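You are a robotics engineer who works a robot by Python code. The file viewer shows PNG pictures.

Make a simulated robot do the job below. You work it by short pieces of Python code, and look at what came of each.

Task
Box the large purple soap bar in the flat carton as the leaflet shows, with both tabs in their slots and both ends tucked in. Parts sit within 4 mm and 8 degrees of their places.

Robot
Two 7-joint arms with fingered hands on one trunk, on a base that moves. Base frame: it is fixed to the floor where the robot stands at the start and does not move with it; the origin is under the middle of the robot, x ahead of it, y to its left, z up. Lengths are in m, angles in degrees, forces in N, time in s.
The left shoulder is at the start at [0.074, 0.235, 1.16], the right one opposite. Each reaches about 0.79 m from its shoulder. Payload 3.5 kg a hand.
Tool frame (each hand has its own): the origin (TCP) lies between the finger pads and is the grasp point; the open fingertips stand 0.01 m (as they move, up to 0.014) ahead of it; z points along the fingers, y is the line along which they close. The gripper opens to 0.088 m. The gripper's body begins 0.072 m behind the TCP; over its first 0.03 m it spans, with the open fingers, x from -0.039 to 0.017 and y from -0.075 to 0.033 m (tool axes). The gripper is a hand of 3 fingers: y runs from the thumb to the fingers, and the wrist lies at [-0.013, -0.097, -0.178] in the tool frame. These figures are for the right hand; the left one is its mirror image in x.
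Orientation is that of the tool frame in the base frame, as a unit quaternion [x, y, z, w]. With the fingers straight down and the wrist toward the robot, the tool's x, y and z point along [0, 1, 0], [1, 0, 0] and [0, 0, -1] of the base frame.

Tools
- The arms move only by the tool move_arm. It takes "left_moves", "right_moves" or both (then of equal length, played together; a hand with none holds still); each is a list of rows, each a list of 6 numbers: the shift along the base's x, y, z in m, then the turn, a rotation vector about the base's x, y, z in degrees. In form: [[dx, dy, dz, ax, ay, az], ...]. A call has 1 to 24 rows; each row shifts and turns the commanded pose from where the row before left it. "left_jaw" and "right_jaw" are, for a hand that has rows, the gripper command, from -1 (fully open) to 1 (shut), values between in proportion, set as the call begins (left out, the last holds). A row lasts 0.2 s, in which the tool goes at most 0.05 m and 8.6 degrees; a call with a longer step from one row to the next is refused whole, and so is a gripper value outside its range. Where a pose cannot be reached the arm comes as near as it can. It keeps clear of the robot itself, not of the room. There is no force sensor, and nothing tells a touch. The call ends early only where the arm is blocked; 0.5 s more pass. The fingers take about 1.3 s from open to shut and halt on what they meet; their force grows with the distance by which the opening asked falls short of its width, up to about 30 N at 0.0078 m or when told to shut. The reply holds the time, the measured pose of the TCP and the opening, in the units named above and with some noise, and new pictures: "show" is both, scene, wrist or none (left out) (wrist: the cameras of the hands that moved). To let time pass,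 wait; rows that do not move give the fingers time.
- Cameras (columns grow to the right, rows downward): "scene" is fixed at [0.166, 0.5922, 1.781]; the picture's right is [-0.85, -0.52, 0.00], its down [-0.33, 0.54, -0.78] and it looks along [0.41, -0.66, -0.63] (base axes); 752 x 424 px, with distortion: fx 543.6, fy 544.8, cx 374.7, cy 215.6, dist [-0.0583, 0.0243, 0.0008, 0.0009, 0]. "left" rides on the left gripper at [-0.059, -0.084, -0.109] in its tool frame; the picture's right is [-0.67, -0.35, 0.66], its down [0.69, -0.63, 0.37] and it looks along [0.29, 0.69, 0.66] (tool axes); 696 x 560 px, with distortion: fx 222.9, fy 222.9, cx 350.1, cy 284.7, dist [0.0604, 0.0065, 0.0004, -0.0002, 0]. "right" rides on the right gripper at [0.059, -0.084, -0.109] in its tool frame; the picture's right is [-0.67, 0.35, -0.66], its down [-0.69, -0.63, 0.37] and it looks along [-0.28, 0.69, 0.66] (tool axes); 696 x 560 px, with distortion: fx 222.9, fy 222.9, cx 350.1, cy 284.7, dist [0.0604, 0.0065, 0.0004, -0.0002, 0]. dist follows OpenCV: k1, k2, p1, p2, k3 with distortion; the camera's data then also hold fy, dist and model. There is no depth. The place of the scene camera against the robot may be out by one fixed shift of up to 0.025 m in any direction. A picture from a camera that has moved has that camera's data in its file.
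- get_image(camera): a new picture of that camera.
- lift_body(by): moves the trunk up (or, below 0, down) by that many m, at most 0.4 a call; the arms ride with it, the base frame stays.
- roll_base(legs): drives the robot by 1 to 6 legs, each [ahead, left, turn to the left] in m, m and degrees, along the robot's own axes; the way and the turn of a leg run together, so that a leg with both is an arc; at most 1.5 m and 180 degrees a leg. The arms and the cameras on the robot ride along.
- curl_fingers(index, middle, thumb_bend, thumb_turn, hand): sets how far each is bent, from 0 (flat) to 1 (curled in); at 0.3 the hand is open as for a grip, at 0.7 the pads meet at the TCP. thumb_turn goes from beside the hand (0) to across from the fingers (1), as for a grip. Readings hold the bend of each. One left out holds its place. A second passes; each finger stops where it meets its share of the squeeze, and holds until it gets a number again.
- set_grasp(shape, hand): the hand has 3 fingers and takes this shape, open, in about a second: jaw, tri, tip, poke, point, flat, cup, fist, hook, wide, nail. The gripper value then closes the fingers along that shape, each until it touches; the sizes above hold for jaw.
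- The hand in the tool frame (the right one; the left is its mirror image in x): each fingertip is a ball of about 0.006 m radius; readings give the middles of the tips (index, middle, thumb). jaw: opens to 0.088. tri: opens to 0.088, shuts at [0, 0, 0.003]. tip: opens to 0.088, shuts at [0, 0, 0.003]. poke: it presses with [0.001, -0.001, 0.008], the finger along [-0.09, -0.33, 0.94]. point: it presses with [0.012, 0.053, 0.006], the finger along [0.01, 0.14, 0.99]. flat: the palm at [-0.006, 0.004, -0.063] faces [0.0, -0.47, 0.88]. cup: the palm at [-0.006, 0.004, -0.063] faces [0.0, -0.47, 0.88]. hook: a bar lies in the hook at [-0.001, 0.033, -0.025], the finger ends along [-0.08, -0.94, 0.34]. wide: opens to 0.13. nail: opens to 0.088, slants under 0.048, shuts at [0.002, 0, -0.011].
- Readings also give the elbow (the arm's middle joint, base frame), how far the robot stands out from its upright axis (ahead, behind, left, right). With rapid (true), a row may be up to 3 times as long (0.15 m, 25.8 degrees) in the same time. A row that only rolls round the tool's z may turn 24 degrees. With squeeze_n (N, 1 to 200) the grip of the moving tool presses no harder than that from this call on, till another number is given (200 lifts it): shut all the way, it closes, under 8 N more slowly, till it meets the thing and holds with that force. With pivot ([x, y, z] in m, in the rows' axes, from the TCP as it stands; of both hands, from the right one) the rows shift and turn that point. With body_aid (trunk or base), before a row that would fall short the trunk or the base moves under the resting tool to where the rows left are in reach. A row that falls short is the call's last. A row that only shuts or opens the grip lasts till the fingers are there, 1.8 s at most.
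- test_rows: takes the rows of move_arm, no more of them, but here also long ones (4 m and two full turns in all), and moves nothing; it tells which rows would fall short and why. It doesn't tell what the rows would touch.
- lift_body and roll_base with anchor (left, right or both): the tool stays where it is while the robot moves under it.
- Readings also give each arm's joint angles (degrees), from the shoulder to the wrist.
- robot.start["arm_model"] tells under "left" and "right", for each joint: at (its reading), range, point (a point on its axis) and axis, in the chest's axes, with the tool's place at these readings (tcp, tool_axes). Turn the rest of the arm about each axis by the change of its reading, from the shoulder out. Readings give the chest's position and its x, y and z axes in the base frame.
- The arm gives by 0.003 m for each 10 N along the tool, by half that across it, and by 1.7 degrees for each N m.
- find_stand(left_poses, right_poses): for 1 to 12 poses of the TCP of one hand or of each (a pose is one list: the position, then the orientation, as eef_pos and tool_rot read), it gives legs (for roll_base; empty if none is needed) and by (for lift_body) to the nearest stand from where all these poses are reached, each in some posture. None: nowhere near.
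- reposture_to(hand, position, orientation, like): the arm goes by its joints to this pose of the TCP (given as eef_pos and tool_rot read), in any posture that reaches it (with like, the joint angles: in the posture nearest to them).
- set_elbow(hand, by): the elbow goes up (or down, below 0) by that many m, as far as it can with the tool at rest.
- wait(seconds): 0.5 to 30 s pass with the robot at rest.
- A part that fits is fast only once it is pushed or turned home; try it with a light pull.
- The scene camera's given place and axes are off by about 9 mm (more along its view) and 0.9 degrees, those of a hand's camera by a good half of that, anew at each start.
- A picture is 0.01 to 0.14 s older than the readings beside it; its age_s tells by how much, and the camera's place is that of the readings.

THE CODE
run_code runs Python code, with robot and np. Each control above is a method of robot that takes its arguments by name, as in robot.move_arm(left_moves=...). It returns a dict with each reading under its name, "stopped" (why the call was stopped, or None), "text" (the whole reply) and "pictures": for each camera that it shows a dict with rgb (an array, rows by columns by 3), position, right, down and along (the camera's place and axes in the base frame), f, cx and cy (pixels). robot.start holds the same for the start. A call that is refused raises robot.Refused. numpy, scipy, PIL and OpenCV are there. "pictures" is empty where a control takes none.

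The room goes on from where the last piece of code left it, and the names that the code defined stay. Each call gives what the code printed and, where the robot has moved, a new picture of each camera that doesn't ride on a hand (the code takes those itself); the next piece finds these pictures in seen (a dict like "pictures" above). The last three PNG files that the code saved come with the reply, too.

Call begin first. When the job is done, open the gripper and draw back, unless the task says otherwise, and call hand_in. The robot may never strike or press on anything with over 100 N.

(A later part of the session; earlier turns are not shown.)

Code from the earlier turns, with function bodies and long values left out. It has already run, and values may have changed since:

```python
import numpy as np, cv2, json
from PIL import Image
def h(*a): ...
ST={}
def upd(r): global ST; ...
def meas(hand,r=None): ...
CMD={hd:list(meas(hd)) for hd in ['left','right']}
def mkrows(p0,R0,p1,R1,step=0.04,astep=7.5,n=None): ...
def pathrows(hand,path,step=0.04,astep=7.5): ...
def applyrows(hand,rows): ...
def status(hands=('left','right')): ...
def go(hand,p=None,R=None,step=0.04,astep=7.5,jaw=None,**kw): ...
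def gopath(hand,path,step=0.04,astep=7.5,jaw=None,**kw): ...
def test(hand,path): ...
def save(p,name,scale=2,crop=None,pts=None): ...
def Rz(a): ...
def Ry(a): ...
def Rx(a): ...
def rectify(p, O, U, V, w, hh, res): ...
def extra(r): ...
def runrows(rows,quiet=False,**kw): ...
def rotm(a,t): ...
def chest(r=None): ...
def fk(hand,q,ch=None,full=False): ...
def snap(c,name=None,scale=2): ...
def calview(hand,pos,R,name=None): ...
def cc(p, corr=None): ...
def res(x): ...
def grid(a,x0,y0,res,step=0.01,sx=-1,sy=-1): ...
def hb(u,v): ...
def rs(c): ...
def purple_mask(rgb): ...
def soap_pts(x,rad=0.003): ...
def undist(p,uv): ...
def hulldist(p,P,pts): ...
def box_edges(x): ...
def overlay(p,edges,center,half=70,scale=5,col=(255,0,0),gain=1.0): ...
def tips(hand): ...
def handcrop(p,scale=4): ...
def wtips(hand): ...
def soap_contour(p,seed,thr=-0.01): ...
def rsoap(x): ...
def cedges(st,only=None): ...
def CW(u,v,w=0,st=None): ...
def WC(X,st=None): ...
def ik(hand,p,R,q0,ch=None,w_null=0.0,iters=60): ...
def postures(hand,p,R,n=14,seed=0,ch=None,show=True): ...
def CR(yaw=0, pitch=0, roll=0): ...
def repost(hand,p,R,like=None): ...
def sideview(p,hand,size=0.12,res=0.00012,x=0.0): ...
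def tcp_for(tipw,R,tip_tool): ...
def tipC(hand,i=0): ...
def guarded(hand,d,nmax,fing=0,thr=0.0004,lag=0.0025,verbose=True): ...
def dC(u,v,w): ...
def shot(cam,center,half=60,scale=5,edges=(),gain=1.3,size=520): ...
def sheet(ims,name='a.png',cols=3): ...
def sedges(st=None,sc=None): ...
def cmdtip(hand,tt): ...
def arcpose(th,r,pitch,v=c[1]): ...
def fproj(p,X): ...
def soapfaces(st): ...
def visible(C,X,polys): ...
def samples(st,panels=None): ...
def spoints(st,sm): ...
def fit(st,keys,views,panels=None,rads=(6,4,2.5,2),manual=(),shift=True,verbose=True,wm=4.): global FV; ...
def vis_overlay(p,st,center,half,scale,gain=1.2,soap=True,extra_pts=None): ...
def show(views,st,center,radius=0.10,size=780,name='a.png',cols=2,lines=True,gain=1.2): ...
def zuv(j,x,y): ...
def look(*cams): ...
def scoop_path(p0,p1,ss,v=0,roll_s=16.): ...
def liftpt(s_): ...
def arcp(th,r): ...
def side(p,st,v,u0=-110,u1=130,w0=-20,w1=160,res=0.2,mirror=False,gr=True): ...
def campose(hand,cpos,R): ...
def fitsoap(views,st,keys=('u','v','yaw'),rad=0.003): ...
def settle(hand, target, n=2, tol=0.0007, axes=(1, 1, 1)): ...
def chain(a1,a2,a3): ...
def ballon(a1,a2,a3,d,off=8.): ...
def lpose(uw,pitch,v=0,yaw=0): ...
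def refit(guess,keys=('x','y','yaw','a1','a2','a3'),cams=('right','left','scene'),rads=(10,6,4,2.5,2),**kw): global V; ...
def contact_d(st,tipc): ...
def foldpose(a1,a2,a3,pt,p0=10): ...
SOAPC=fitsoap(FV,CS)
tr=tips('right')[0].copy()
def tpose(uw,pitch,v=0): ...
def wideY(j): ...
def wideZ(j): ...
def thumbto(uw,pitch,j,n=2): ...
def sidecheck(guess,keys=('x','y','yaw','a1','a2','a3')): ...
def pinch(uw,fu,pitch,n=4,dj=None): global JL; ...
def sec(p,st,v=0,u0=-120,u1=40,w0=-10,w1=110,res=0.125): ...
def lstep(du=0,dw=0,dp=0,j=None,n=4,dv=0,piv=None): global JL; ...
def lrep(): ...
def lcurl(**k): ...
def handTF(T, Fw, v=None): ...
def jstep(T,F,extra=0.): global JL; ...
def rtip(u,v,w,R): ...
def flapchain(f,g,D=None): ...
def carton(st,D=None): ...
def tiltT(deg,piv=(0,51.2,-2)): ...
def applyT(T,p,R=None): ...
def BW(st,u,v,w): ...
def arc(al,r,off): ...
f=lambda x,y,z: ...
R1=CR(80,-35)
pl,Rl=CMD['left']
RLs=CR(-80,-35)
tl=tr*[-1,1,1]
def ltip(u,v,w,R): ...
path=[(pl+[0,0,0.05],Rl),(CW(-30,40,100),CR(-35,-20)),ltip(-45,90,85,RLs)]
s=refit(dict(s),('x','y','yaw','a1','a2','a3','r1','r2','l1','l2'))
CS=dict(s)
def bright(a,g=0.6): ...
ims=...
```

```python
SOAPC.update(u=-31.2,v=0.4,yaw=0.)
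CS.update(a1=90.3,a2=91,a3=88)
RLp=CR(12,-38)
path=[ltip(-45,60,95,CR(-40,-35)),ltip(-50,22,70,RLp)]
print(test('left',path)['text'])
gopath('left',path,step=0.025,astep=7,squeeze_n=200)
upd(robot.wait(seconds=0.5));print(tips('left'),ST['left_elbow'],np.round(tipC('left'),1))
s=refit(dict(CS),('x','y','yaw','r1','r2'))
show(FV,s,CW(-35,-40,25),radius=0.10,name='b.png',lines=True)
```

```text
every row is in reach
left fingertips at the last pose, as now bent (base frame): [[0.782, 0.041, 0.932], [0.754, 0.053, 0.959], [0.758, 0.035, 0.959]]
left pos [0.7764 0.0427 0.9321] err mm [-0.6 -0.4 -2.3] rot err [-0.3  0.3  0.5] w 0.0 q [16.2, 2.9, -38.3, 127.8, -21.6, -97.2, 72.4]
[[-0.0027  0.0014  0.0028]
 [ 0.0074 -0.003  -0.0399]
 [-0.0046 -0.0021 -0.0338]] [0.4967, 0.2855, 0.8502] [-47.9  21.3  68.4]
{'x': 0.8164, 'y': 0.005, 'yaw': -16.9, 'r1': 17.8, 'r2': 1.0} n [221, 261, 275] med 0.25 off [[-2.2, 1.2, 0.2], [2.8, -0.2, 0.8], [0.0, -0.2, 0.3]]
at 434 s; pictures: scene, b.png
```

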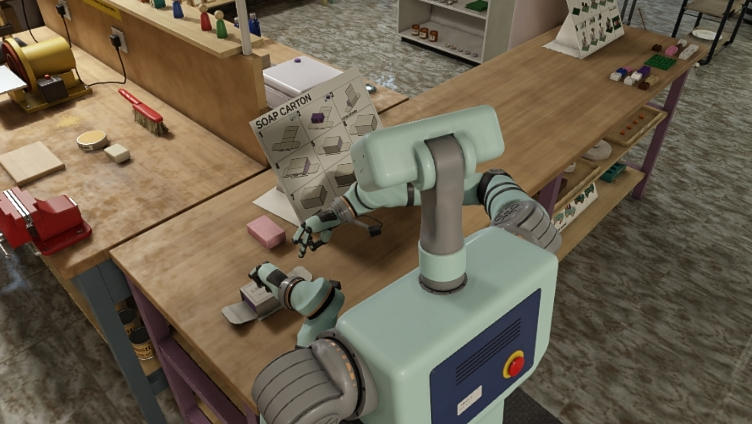

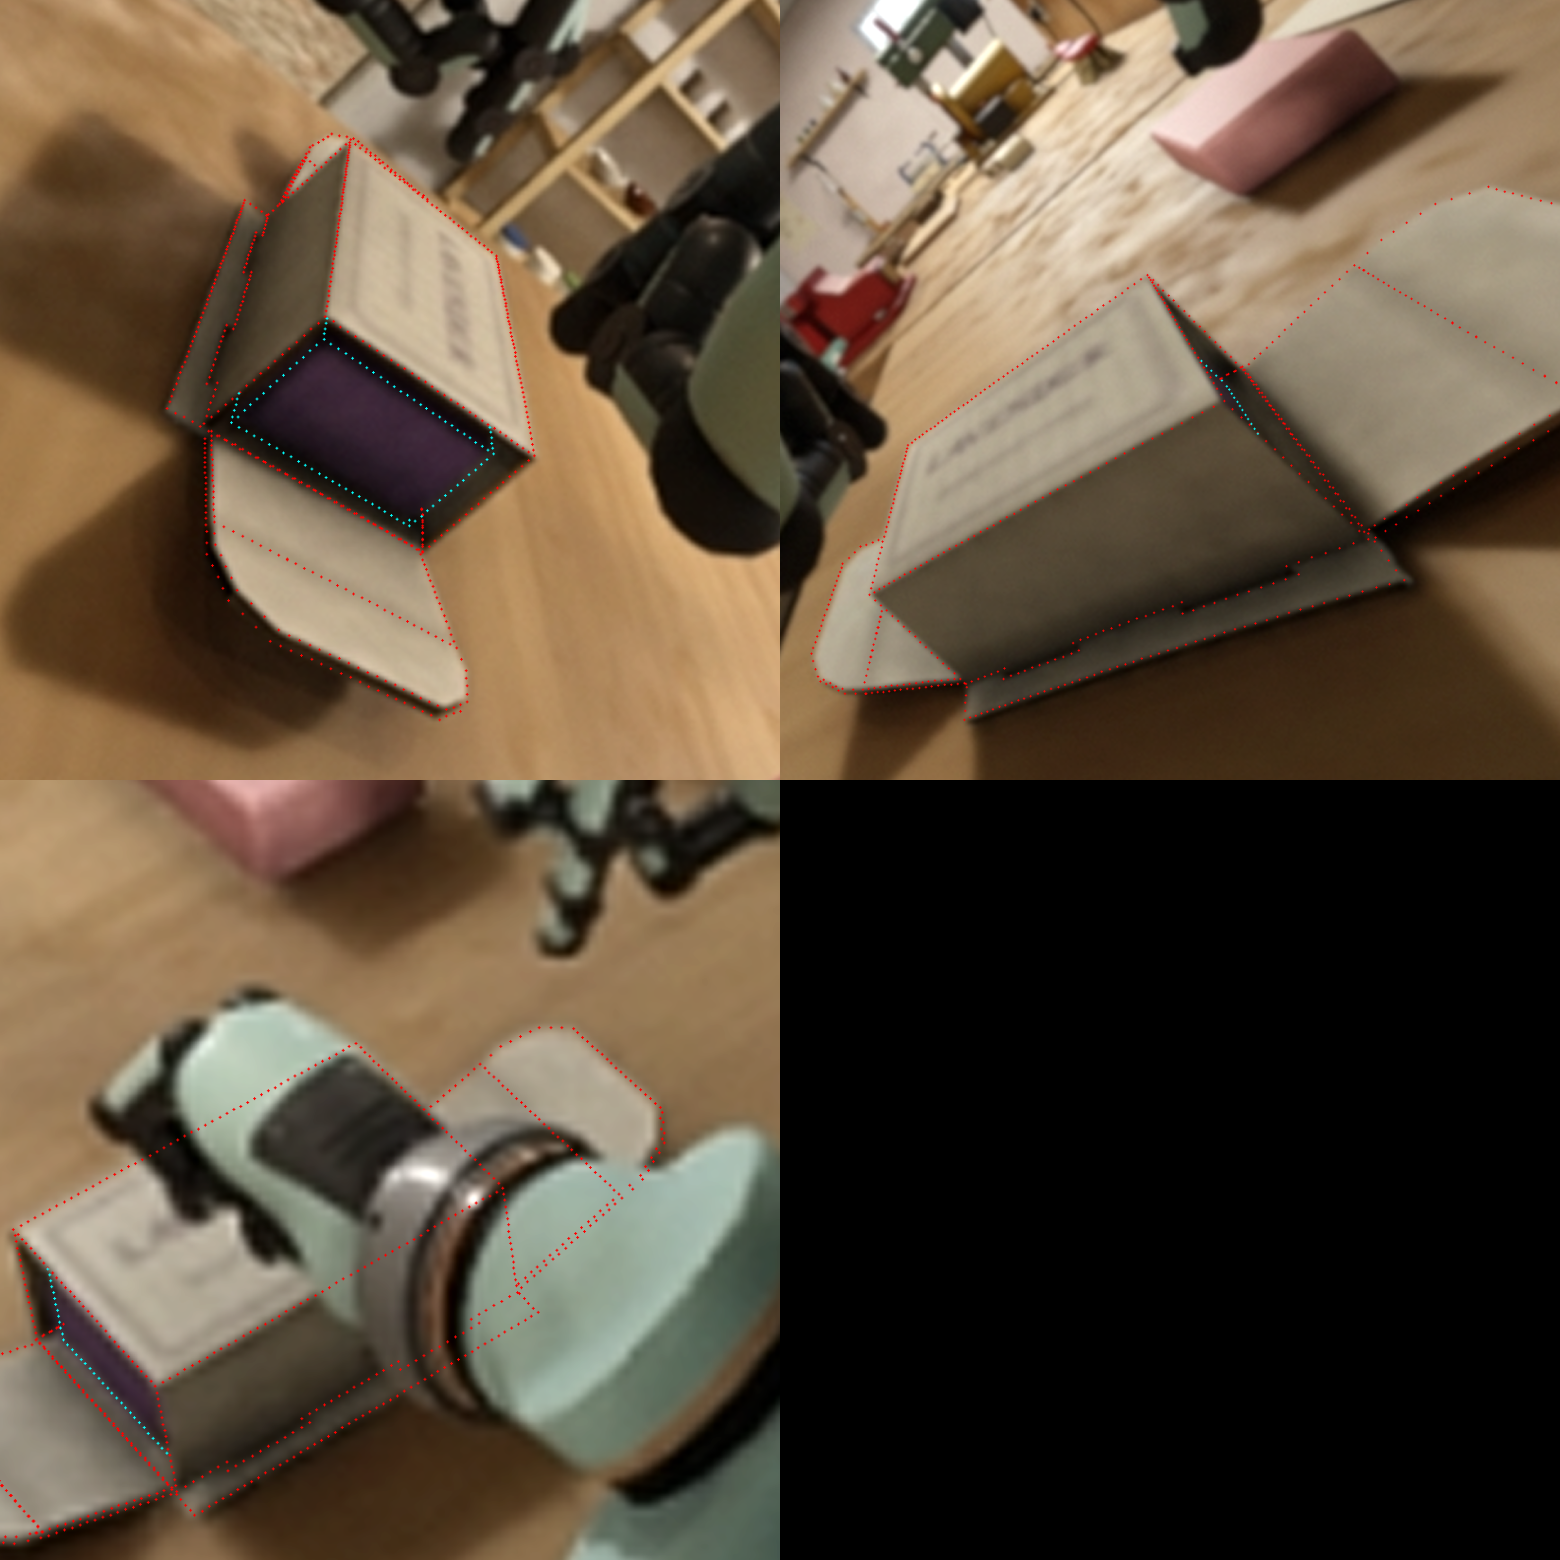

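```python
CS.update(x=s['x'],y=s['y'],yaw=s['yaw'],r1=17.6,r2=2)
r=upd(robot.set_elbow(hand='left',by=0.07));print(extra(r),ST['left_elbow'],ST['left_joint angles'])
gopath('left',[ltip(-54,22,50,RLp)],step=0.01,quiet=True)
go('left',*ltip(-54,22,41,RLp),step=0.003);print(np.round(tipC('left'),1),ST['left_elbow'])
def rs(sv,w,R,u=-32): return rtip(u,-(51.2+sv),w,R)
R2=CR(80,-42)
gopath('right',[rs(78,60,R2),rs(75,13,R2)],step=0.02,astep=5);print(ST['right_elbow'],np.round(tipC('right'),1))
s=refit(dict(CS),('x','y','yaw','r1','r2'))
def prof(p,st,u=-63.2,sg=-1,s0=-30,s1=80,w0=-10,w1=75,res=0.1,lines=True):
    R=Rz(st['yaw']);a=rectify(p,CW(u,sg*(51.2+s0),w1,st),R.apply([0,sg,0]),[0,0,-1],(s1-s0)/1000,(w1-w0)/1000,res/1000)
    a=grid(np.clip(255*(a/255.)**0.75,0,255).astype(np.uint8),s0/1000,w1/1000,res/1000,sx=1).copy()
    if lines:
        k='r' if sg<0 else 'l';c=flapchain(st[k+'1'],st[k+'2'])
        cv2.polylines(a,[np.c_[(c[:,0]-s0)/res,(w1-c[:,1])/res].astype(np.int32)],False,(0,255,0),1)
    return a
Image.fromarray(prof(FV[1],s)).save('a.png')
show(FV[:2],s,CW(-35,-70,25),radius=0.09,name='b.png',lines=True)
```

```text
{} [0.6408, 0.3349, 0.9132] [39.2, 26.0, -56.8, 128.8, 13.4, -133.1, 117.3]
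left pos [0.7704 0.0413 0.906 ] err mm [-0.4 -2.5  0.6] rot err [-0.4  0.2  0.5] w 0.0 q [38.0, 26.9, -60.8, 126.5, 10.5, -131.2, 120.9]
[-50.9  20.3  42.6] [0.6361, 0.3444, 0.911]
right pos [ 0.7508 -0.1071  0.8785] err mm [0.1 0.8 1.2] rot err [-0.4  0.2  0.1] w 0.0 q [39.7, 45.2, -40.7, 92.4, 141.0, -49.2, -65.9]
[0.4018, -0.3655, 0.9714] [ -31.6 -124.6   14.4]
{'x': 0.8162, 'y': 0.0055, 'yaw': -17.0, 'r1': 20.9, 'r2': -1.7} n [71, 230, 312] med 0.27 off [[-0.6, 0.2, 0.9], [1.4, -0.8, 1.0], [0.1, 0.2, 0.1]]
at 438 s; pictures: scene, a.png, b.png
```

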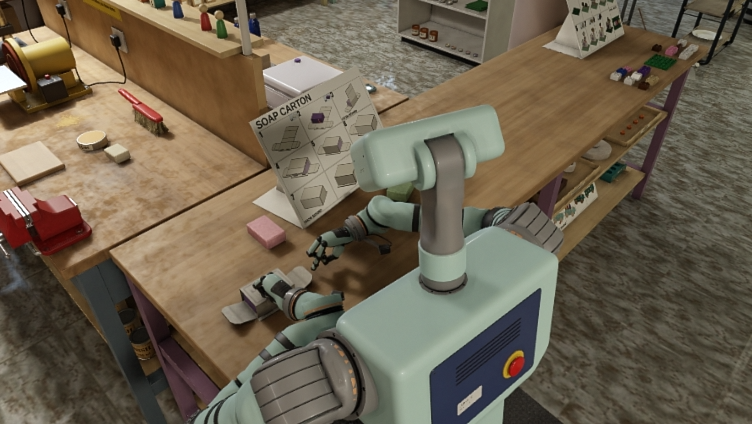

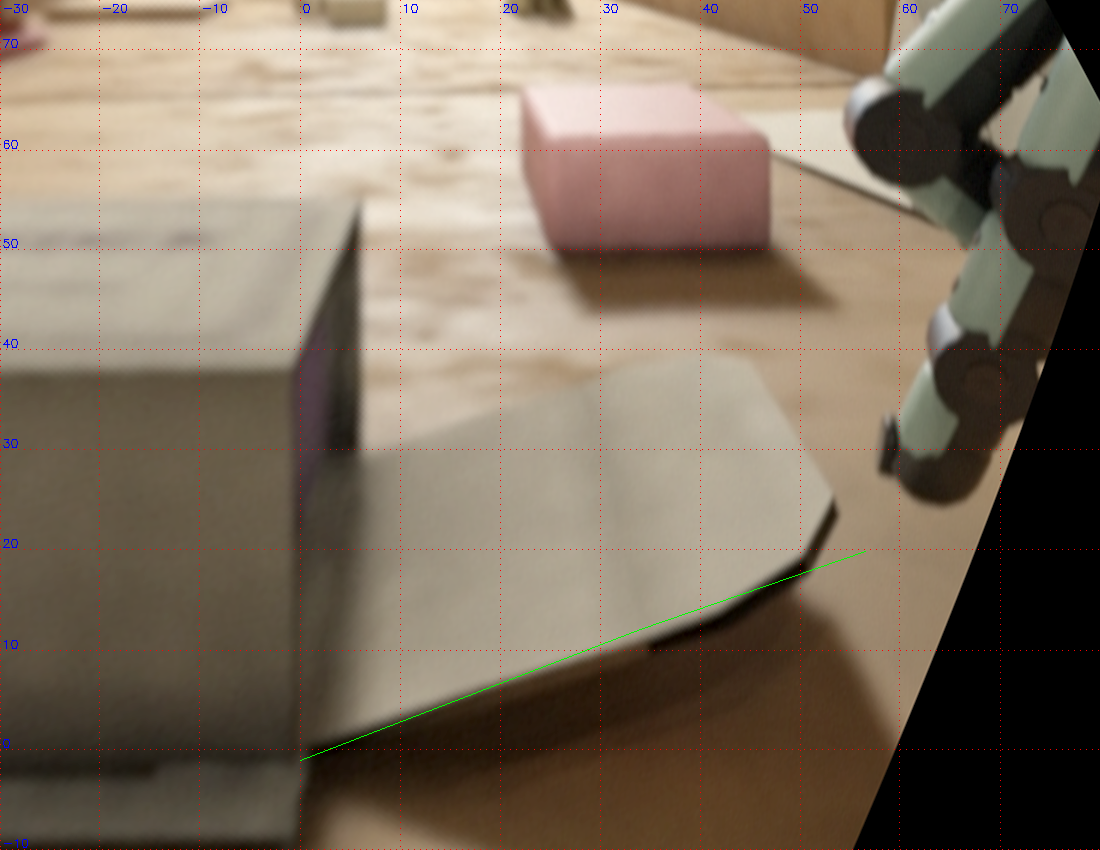

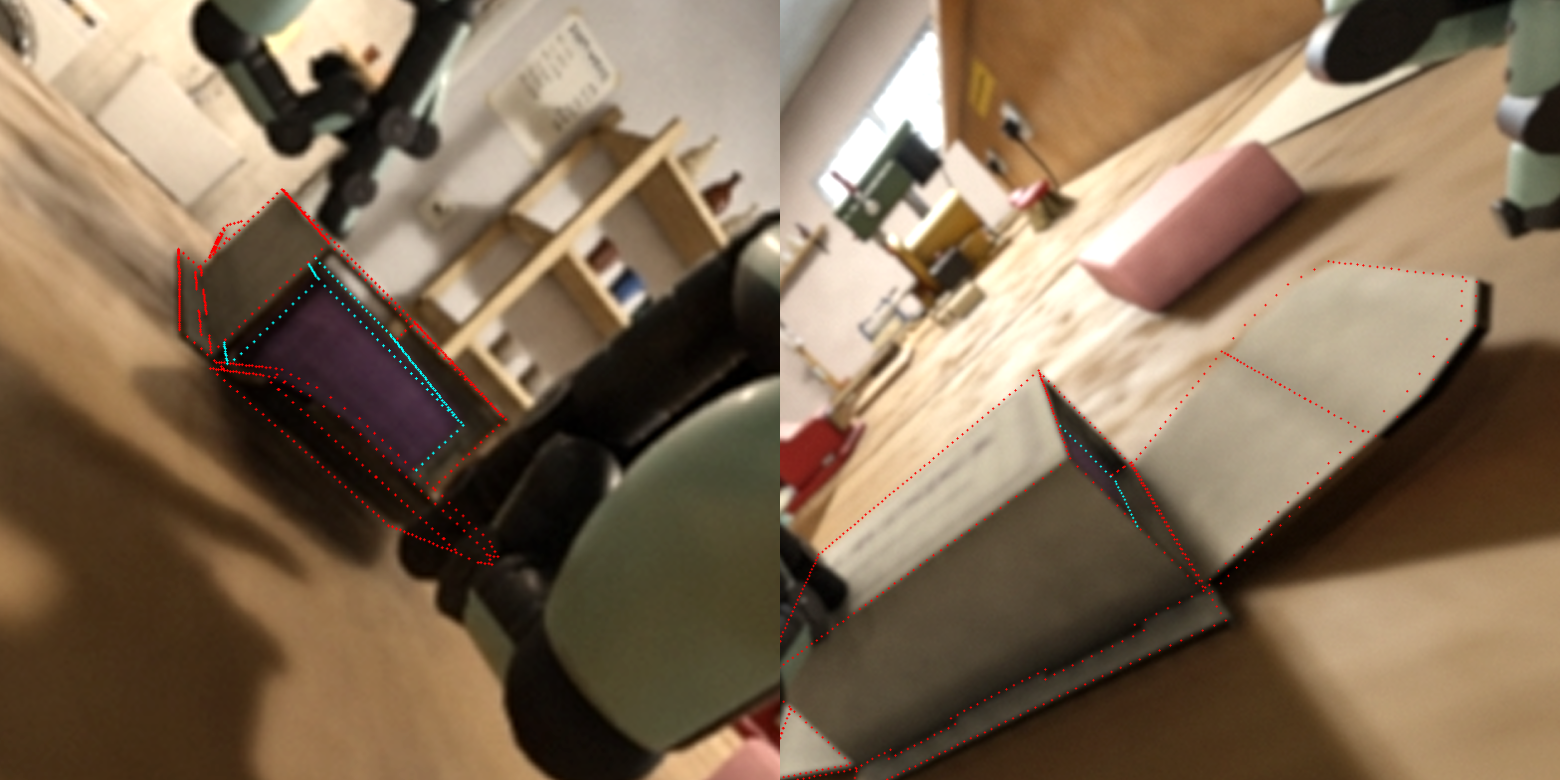

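```python
CS.update(x=s['x'],y=s['y'],yaw=s['yaw'])
def arcs(al,r,off):
    a=np.radians(al);return (r*np.cos(a)+off*np.sin(a),-1+r*np.sin(a)-off*np.cos(a))
def rsw(): q=tipC('right');return np.round([-q[1]-51.2,q[2],q[0]],1)
def fcheck(guess,sg=-1,keys=None,rads=(10,6,4,2.5,2),box=(-30,70,-5,75),res=0.125):
    k='r' if sg<0 else 'l';global s
    s=refit(dict(s,**guess),keys or ('x','y','yaw',k+'1',k+'2'),rads=rads)
    print('   chain',np.round(flapchain(s[k+'1'],s[k+'2']),1).tolist(),'shift',np.round(WC([s['x'],s['y'],s['z']]),1))
    return prof(FV[1] if sg<0 else FV[0],s,sg=sg,s0=box[0],s1=box[1],w0=box[2],w1=box[3],res=res)
pts=[arcs(*q) for q in ((20,68,11),(20,61.5,11),(30,60,11),(42,57.5,10.5),(55,55,10))]
gopath('right',[rs(*q,R2) for q in pts],step=0.004);print(rsw(),np.round(pts[-1],1))
a=fcheck(dict(r1=52,r2=10))
Image.fromarray(a).save('a.png')
show(FV[:2],s,CW(-35,-70,25),radius=0.09,name='b.png',lines=True)
```

```text
right pos [ 0.7603 -0.0732  0.9046] err mm [-0.1  0.3  2. ] rot err [-0.6  0.1  0.1] w 0.0 q [45.0, 45.0, -45.1, 96.3, 136.0, -41.9, -60.5]
[ 33.4  41.6 -29.9] [39.7 38.3]
{'x': 0.8162, 'y': 0.0058, 'yaw': -16.8, 'r1': 57.1, 'r2': 5.2} n [111, 230, 318] med 0.24 off [[-2.5, 0.2, 1.1], [1.0, -0.7, 1.3], [-0.2, 0.2, -0.0]]
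   chain [[0.0, -1.0], [19.8, 29.6], [30.9, 50.7]] shift [-0.   0.3  0. ]
at 442 s; pictures: scene, a.png, b.png
```

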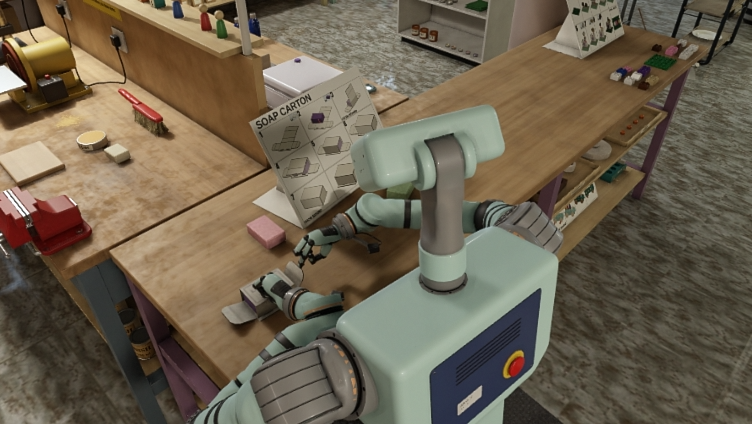

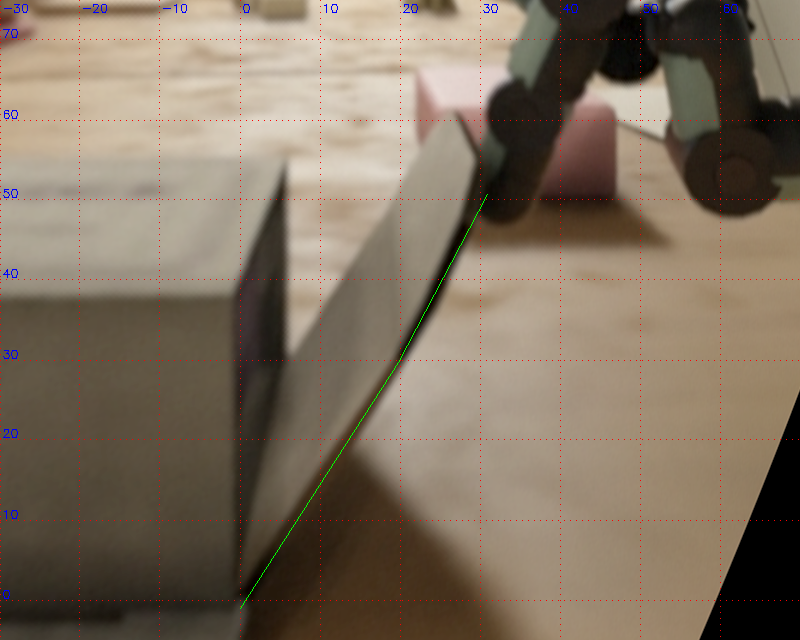

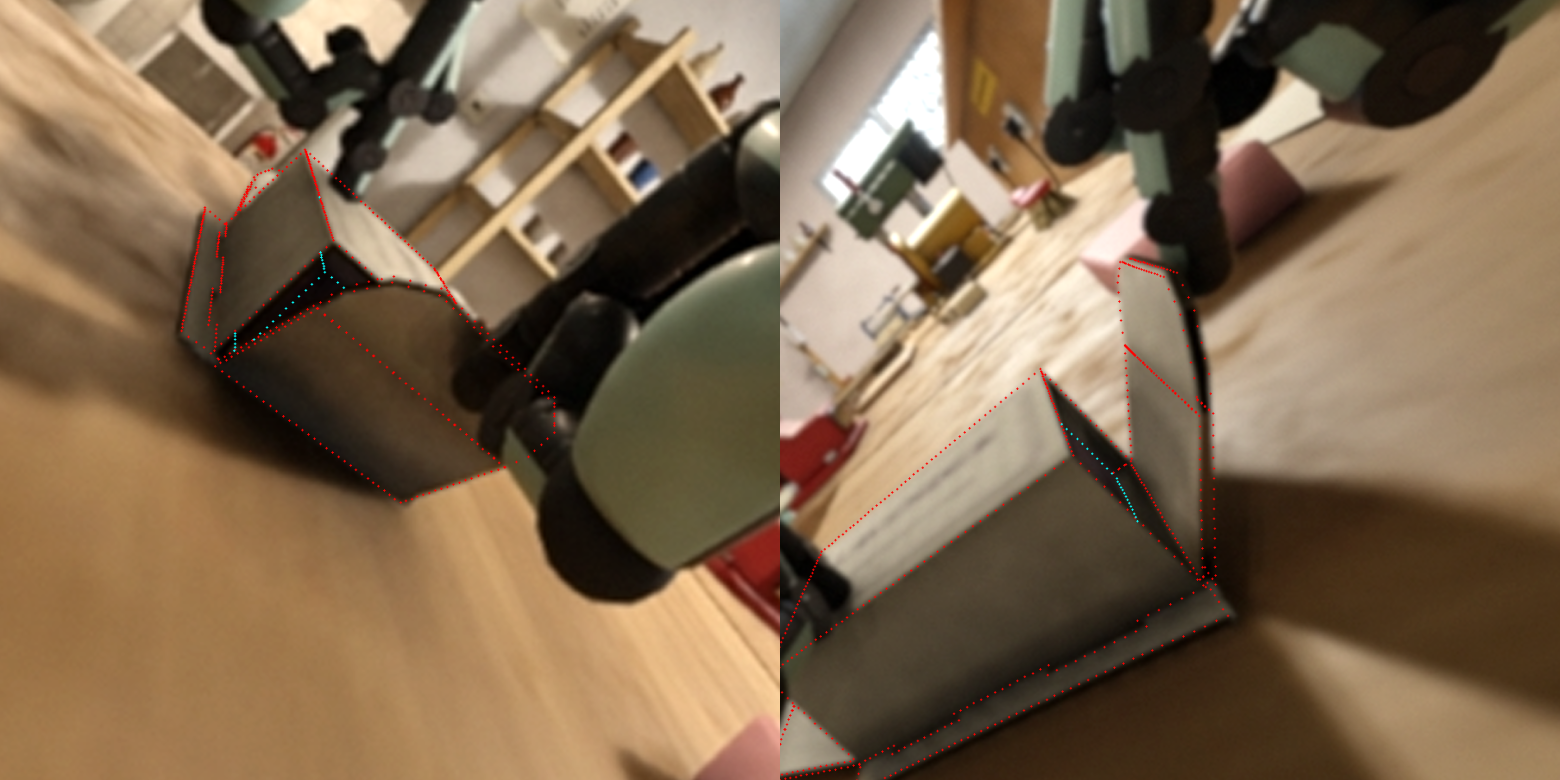

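```python
def ballsw(hand='right',st=None):
    p,R=meas(hand);q=WC(p+R.apply(tr if hand=='right' else tl),st);return np.array([abs(q[1])-51.2,q[2],q[0]])
def prof2(p,st,hand='right',box=(-20,60,10,75),res=0.1):
    sg=-1 if hand=='right' else 1;b=ballsw(hand,st)
    a=prof(p,st,u=b[2],sg=sg,s0=box[0],s1=box[1],w0=box[2],w1=box[3],res=res)
    P=lambda x,y:(int((x-box[0])/res),int((box[3]-y)/res))
    cv2.circle(a,P(b[0],b[1]),int(6/res),(0,255,255),1)
    cv2.rectangle(a,P(-20,39),P(-0.4,37),(255,255,0),1);cv2.rectangle(a,P(-20,30.5),P(-5.7,0),(255,0,255),1)
    return a
print(WC(FV[1]['position'],s),ballsw('right',s),tips('right')[0],rsw())
Image.fromarray(prof2(FV[1],s,res=0.07)).save('a.png')
```

```text
[-175.7506  -68.2302   82.3151] [ 39.7082  40.2752 -32.6211] [0.0008 0.0048 0.0052] [ 33.4  41.6 -29.9]
at 442 s; pictures: a.png
```

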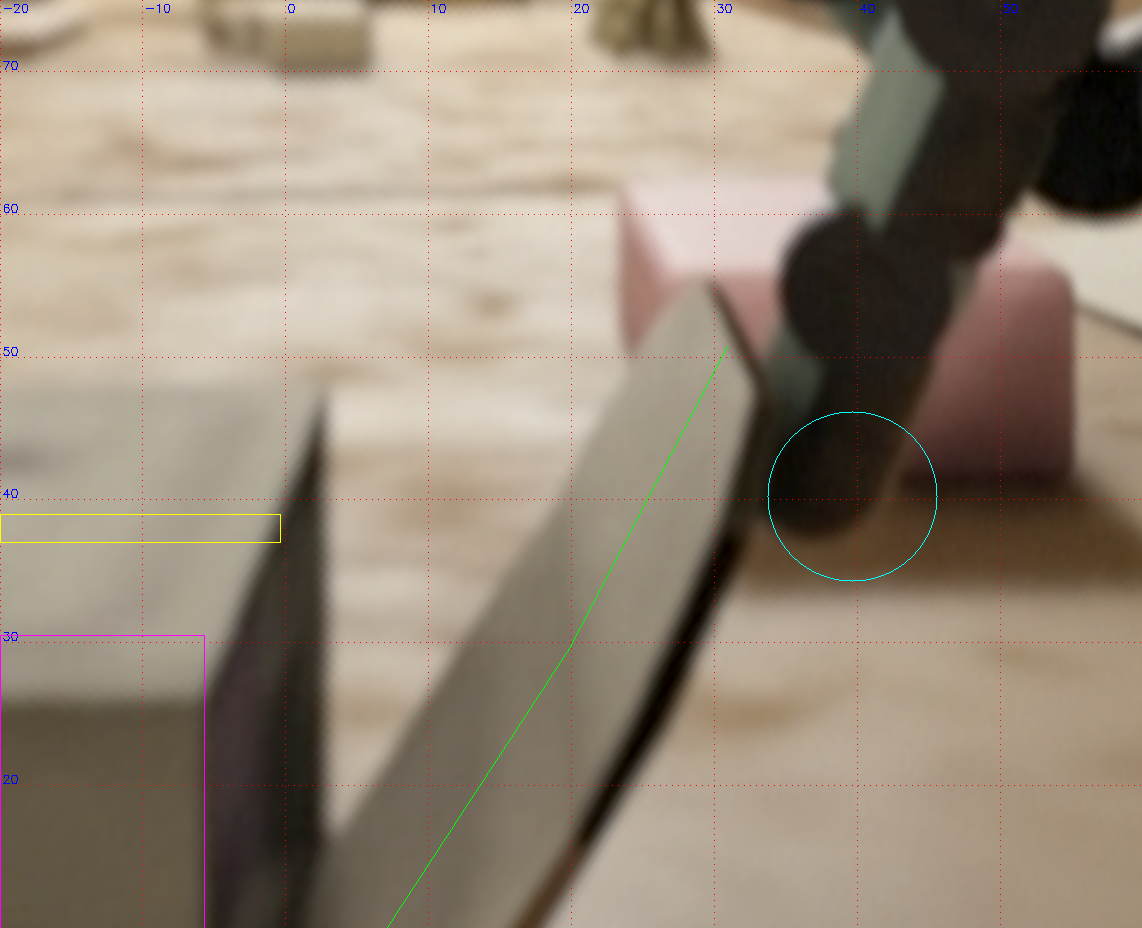

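```python
OFF=np.array([2.7,-4.7])
R3=CR(80,-52)
def rgo(pts,R,step=0.003):
    gopath('right',[rs(*(np.array(q)+OFF),R) for q in pts],step=step,astep=2,quiet=True)
    print('nom',np.round(ballsw(),1),'read',rsw(),'want',pts[-1],'tool',np.round(np.array(tips('right')[0])*1000,1),'elbow',ST['right_elbow'])
rgo([(26,48)],CR(80,-47))
rgo([(17,50.5),(10,51)],R3)
a=fcheck(dict(r1=84,r2=8),box=(-30,50,-5,75),res=0.1)
sheet([a,prof2(FV[1],s,box=(-30,50,-5,75),res=0.1)],'a.png',2)
show(FV[:2],s,CW(-35,-60,30),radius=0.07,name='b.png',lines=False)
```

```text
nom [ 27.4  44.5 -33.1] read [ 26.   44.2 -32.4] want (26, 48) tool [ 1.5 -0.1  3.2] elbow [0.4187, -0.3528, 0.9653]
nom [ 12.1  47.7 -32.5] read [ 10.   49.3 -31.3] want (10, 51) tool [1.2 1.8 2.7] elbow [0.4195, -0.3345, 0.9483]
{'x': 0.8169, 'y': 0.0047, 'yaw': -16.7, 'r1': 88.6, 'r2': 3.0} n [88, 183, 299] med 0.24 off [[-0.3, 0.0, 1.0], [3.5, 0.3, 0.8], [0.1, -0.3, 0.5]]
   chain [[0.0, -1.0], [0.9, 35.5], [0.2, 59.3]] shift [ 1.  -0.6  0. ]
at 445 s; pictures: scene, a.png, b.png
```

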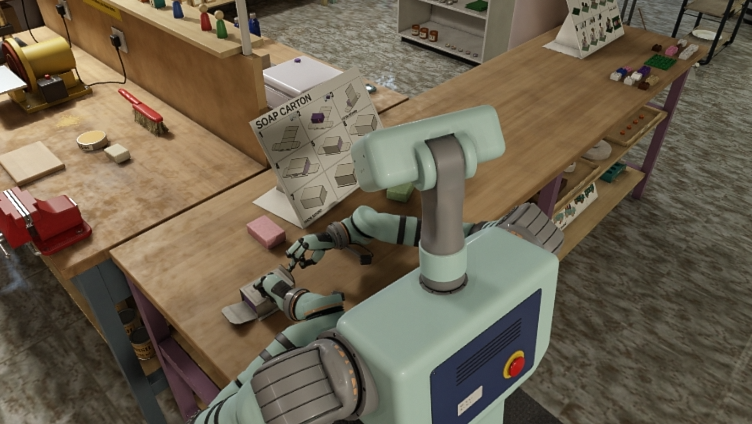

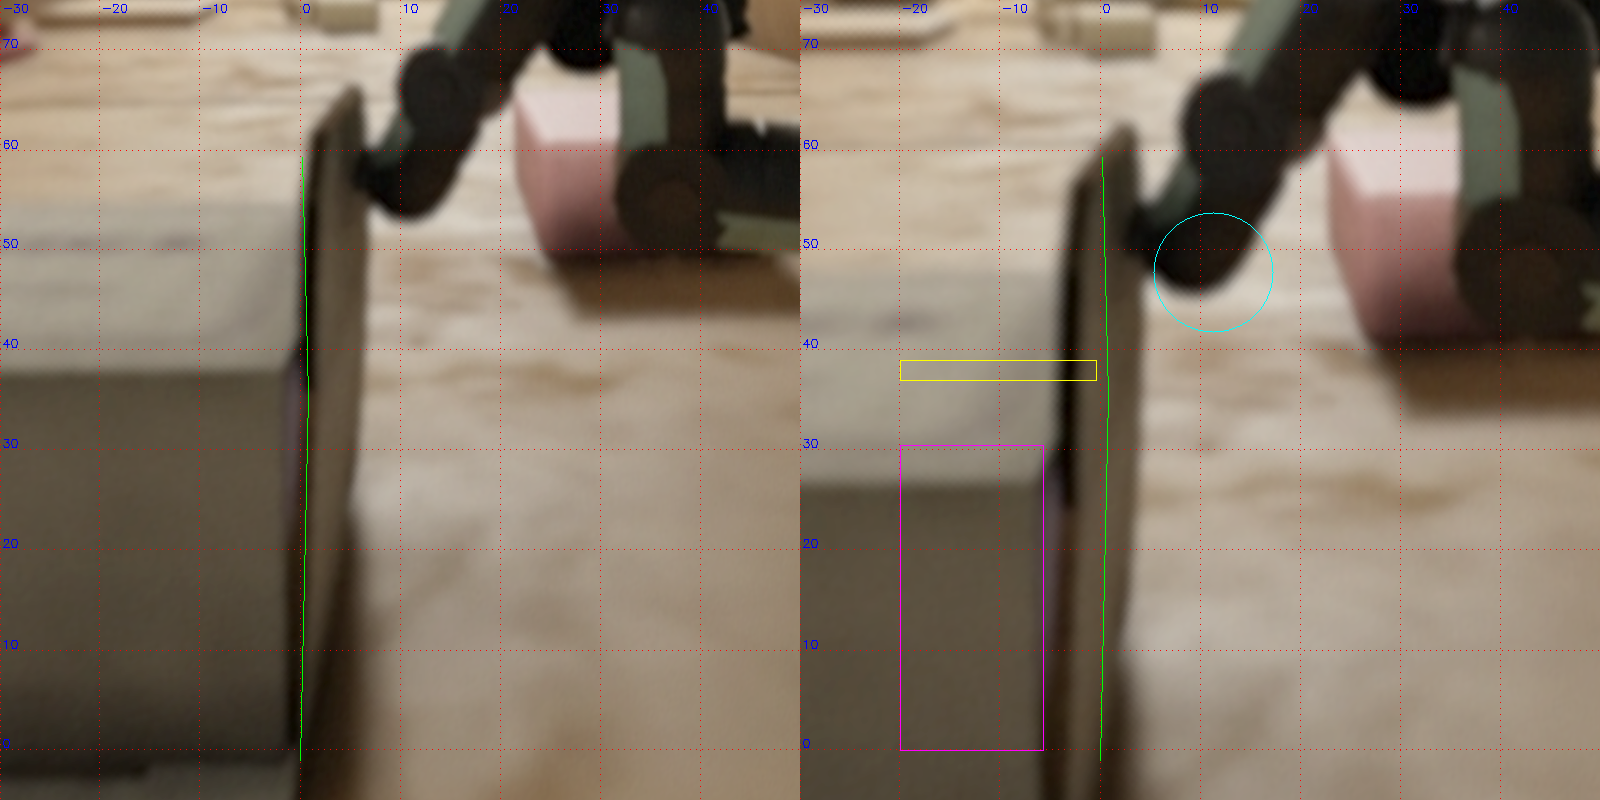

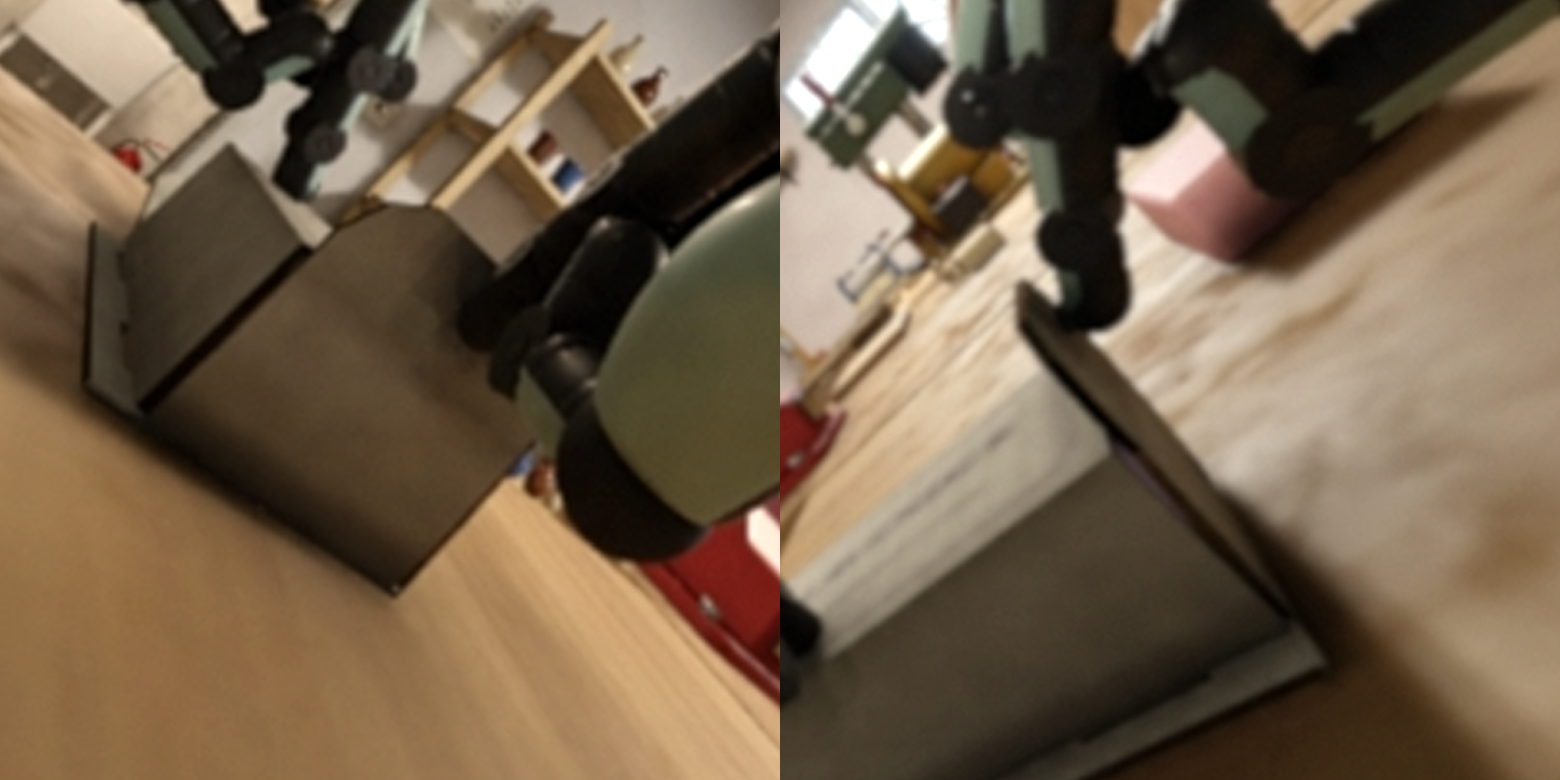

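```python
r=upd(robot.set_elbow(hand='right',by=0.035));print(ST['right_elbow'],np.round(ballsw(),1))
rgo([(9.5,55.5),(7,55.6),(1.6,53),(0.3,49.5)],R3)
a=fcheck(dict(r1=80,r2=58),box=(-30,50,-5,75),res=0.1)
sheet([a,prof2(FV[1],s,box=(-30,50,-5,75),res=0.1)],'a.png',2)
show(FV[:2],s,CW(-35,-60,30),radius=0.07,name='b.png',lines=False)
```

```text
[0.4306, -0.3561, 0.9746] [ 12.2  47.7 -32.6]
nom [  3.2  45.6 -31.8] read [  9.4  41.3 -35.3] want (0.3, 49.5) tool [ 4.4 -8.4 -0.7] elbow [0.4264, -0.3356, 0.9525]
{'x': 0.8185, 'y': 0.0041, 'yaw': -16.6, 'r1': 89.0, 'r2': 27.2} n [82, 149, 297] med 0.24 off [[-0.3, 0.1, 1.5], [5.2, -0.1, 0.7], [0.2, -0.1, 2.2]]
   chain [[0.0, -1.0], [0.6, 35.5], [-9.9, 56.8]] shift [ 2.6 -0.8  0. ]
at 448 s; pictures: scene, a.png, b.png
```

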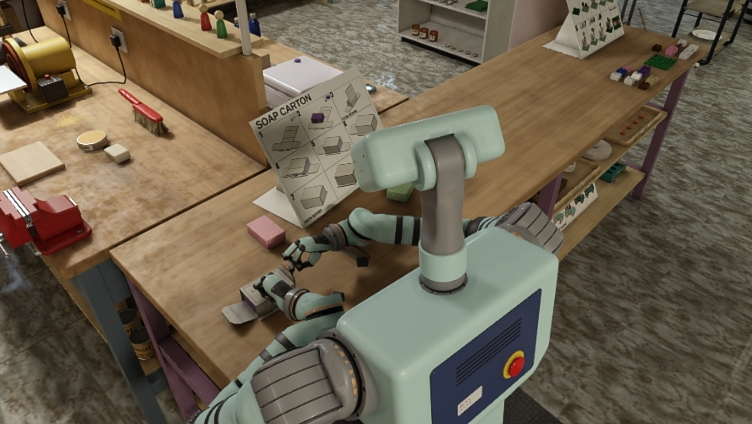

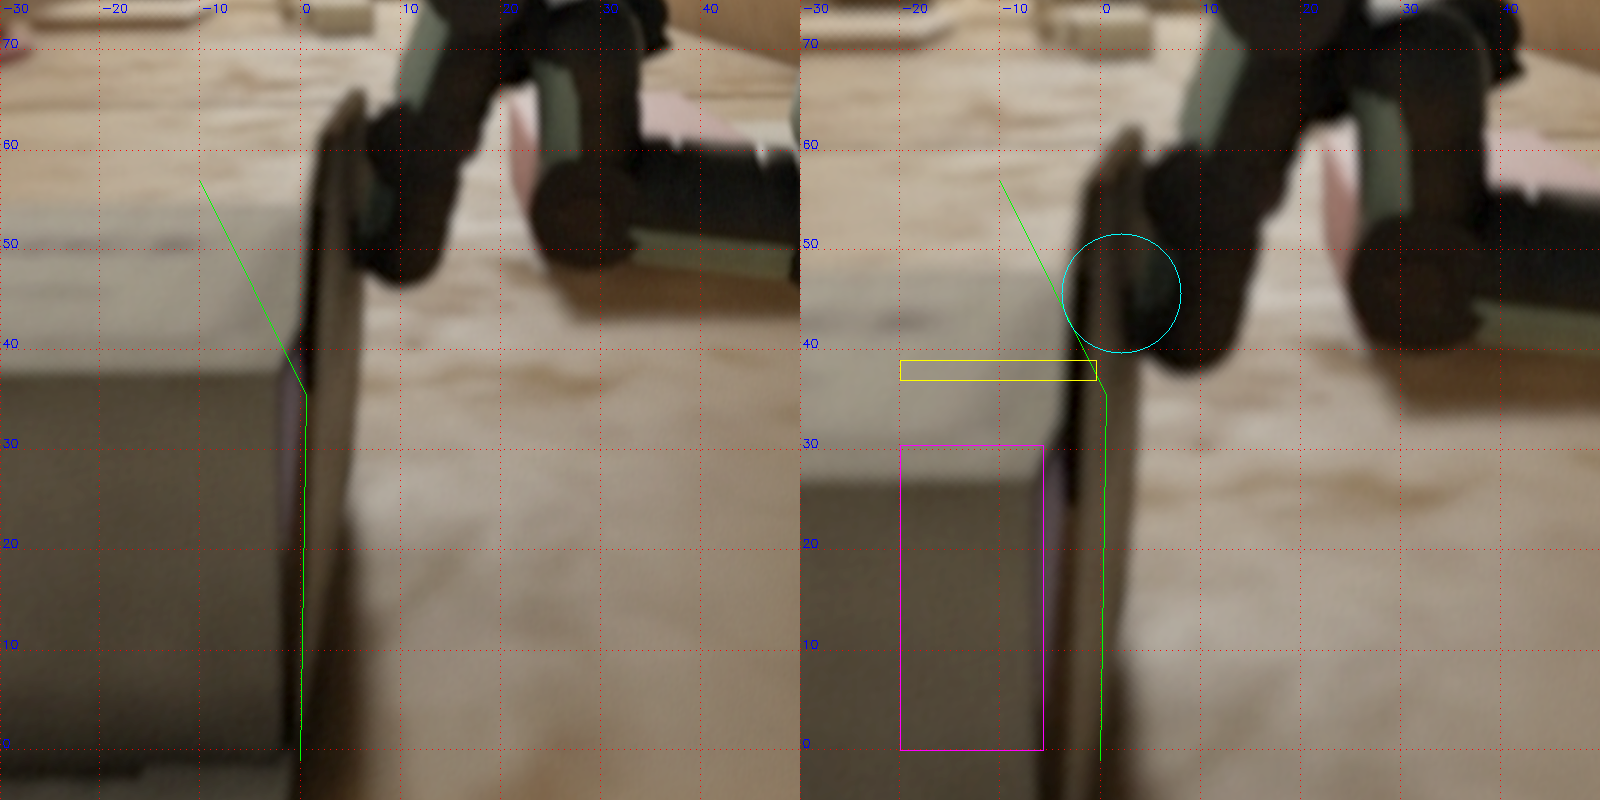

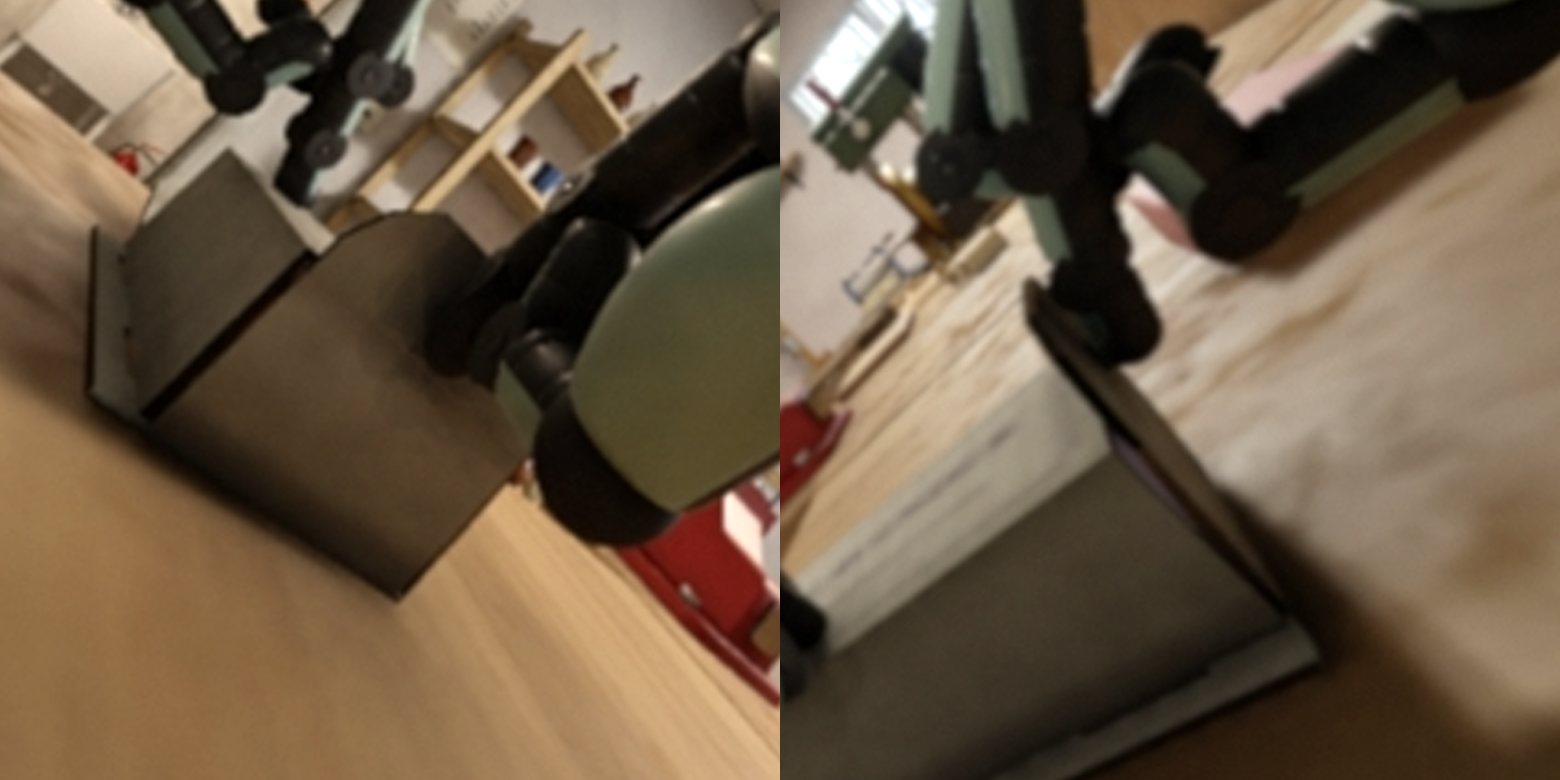

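```python
rgo([(15,52),(35,55),(60,65)],R3,step=0.01)
R4=CR(80,-58);tw=np.array([0,-0.069,-0.012])
def ts(sv,w,R=None,u=-32): R=R or R4;return (tcp_for(CW(u,-(51.2+sv),w),R,tw),R)
pth=[ts(62,62)];print(test('right',pth)['text'])
go('right',CMD['right'][0]+dC(0,-5,45),R4,step=0.02,quiet=True)
upd(robot.set_grasp(shape='wide',hand='right'));upd(robot.wait(seconds=0.6));print(tips('right'))
gopath('right',[ts(50,60)],step=0.015);print(ST['right_elbow'],np.round(WC(wtips('right')),1))
CS.update(r1=65,r2=2);s=dict(CS)
a=fcheck(dict(r1=65,r2=2),box=(-20,60,-5,75),res=0.1)
sheet([a,prof(FV[1],s,u=-32,s0=-20,s1=60,w0=-5,w1=75)],'a.png',2)
show(FV,s,CW(-35,-50,50),radius=0.13,name='b.png',lines=False)
```

```text
nom [ 63.1  61.9 -32.6] read [ 63.2  61.  -32.2] want (60, 65) tool [ 1.6 -1.7  2.4] elbow [0.3986, -0.3502, 0.9505]
every row is in reach
right fingertips at the last pose, as now bent (base frame): [[0.773, -0.049, 0.976], [0.765, -0.085, 0.996], [0.756, -0.076, 0.993]]
[[ 0.0057  0.0702 -0.0124]
 [-0.0097  0.0703 -0.0112]
 [ 0.0002 -0.0703 -0.0132]]
right pos [ 0.777  -0.0382  0.9745] err mm [-0.2  2.   0. ] rot err [-0.4  0.1 -0.1] w 0.1301 q [40.0, 32.4, -30.9, 96.5, 136.0, -45.9, -60.5]
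[0.4297, -0.3188, 0.9382] [[ -25.6  -25.6  178.1]
 [ -10.3  -27.2  177.6]
 [ -33.3 -101.4   59.9]]
{'x': 0.8157, 'y': 0.0048, 'yaw': -17.0, 'r1': 80.9, 'r2': -39.8} n [141, 187, 271] med 0.23 off [[-4.2, 0.2, 0.9], [1.3, -0.0, 1.0], [-0.2, -0.2, 0.0]]
   chain [[0.0, -1.0], [5.8, 35.0], [23.7, 50.7]] shift [-0.2 -0.8  0. ]
at 454 s; pictures: scene, a.png, b.png
```

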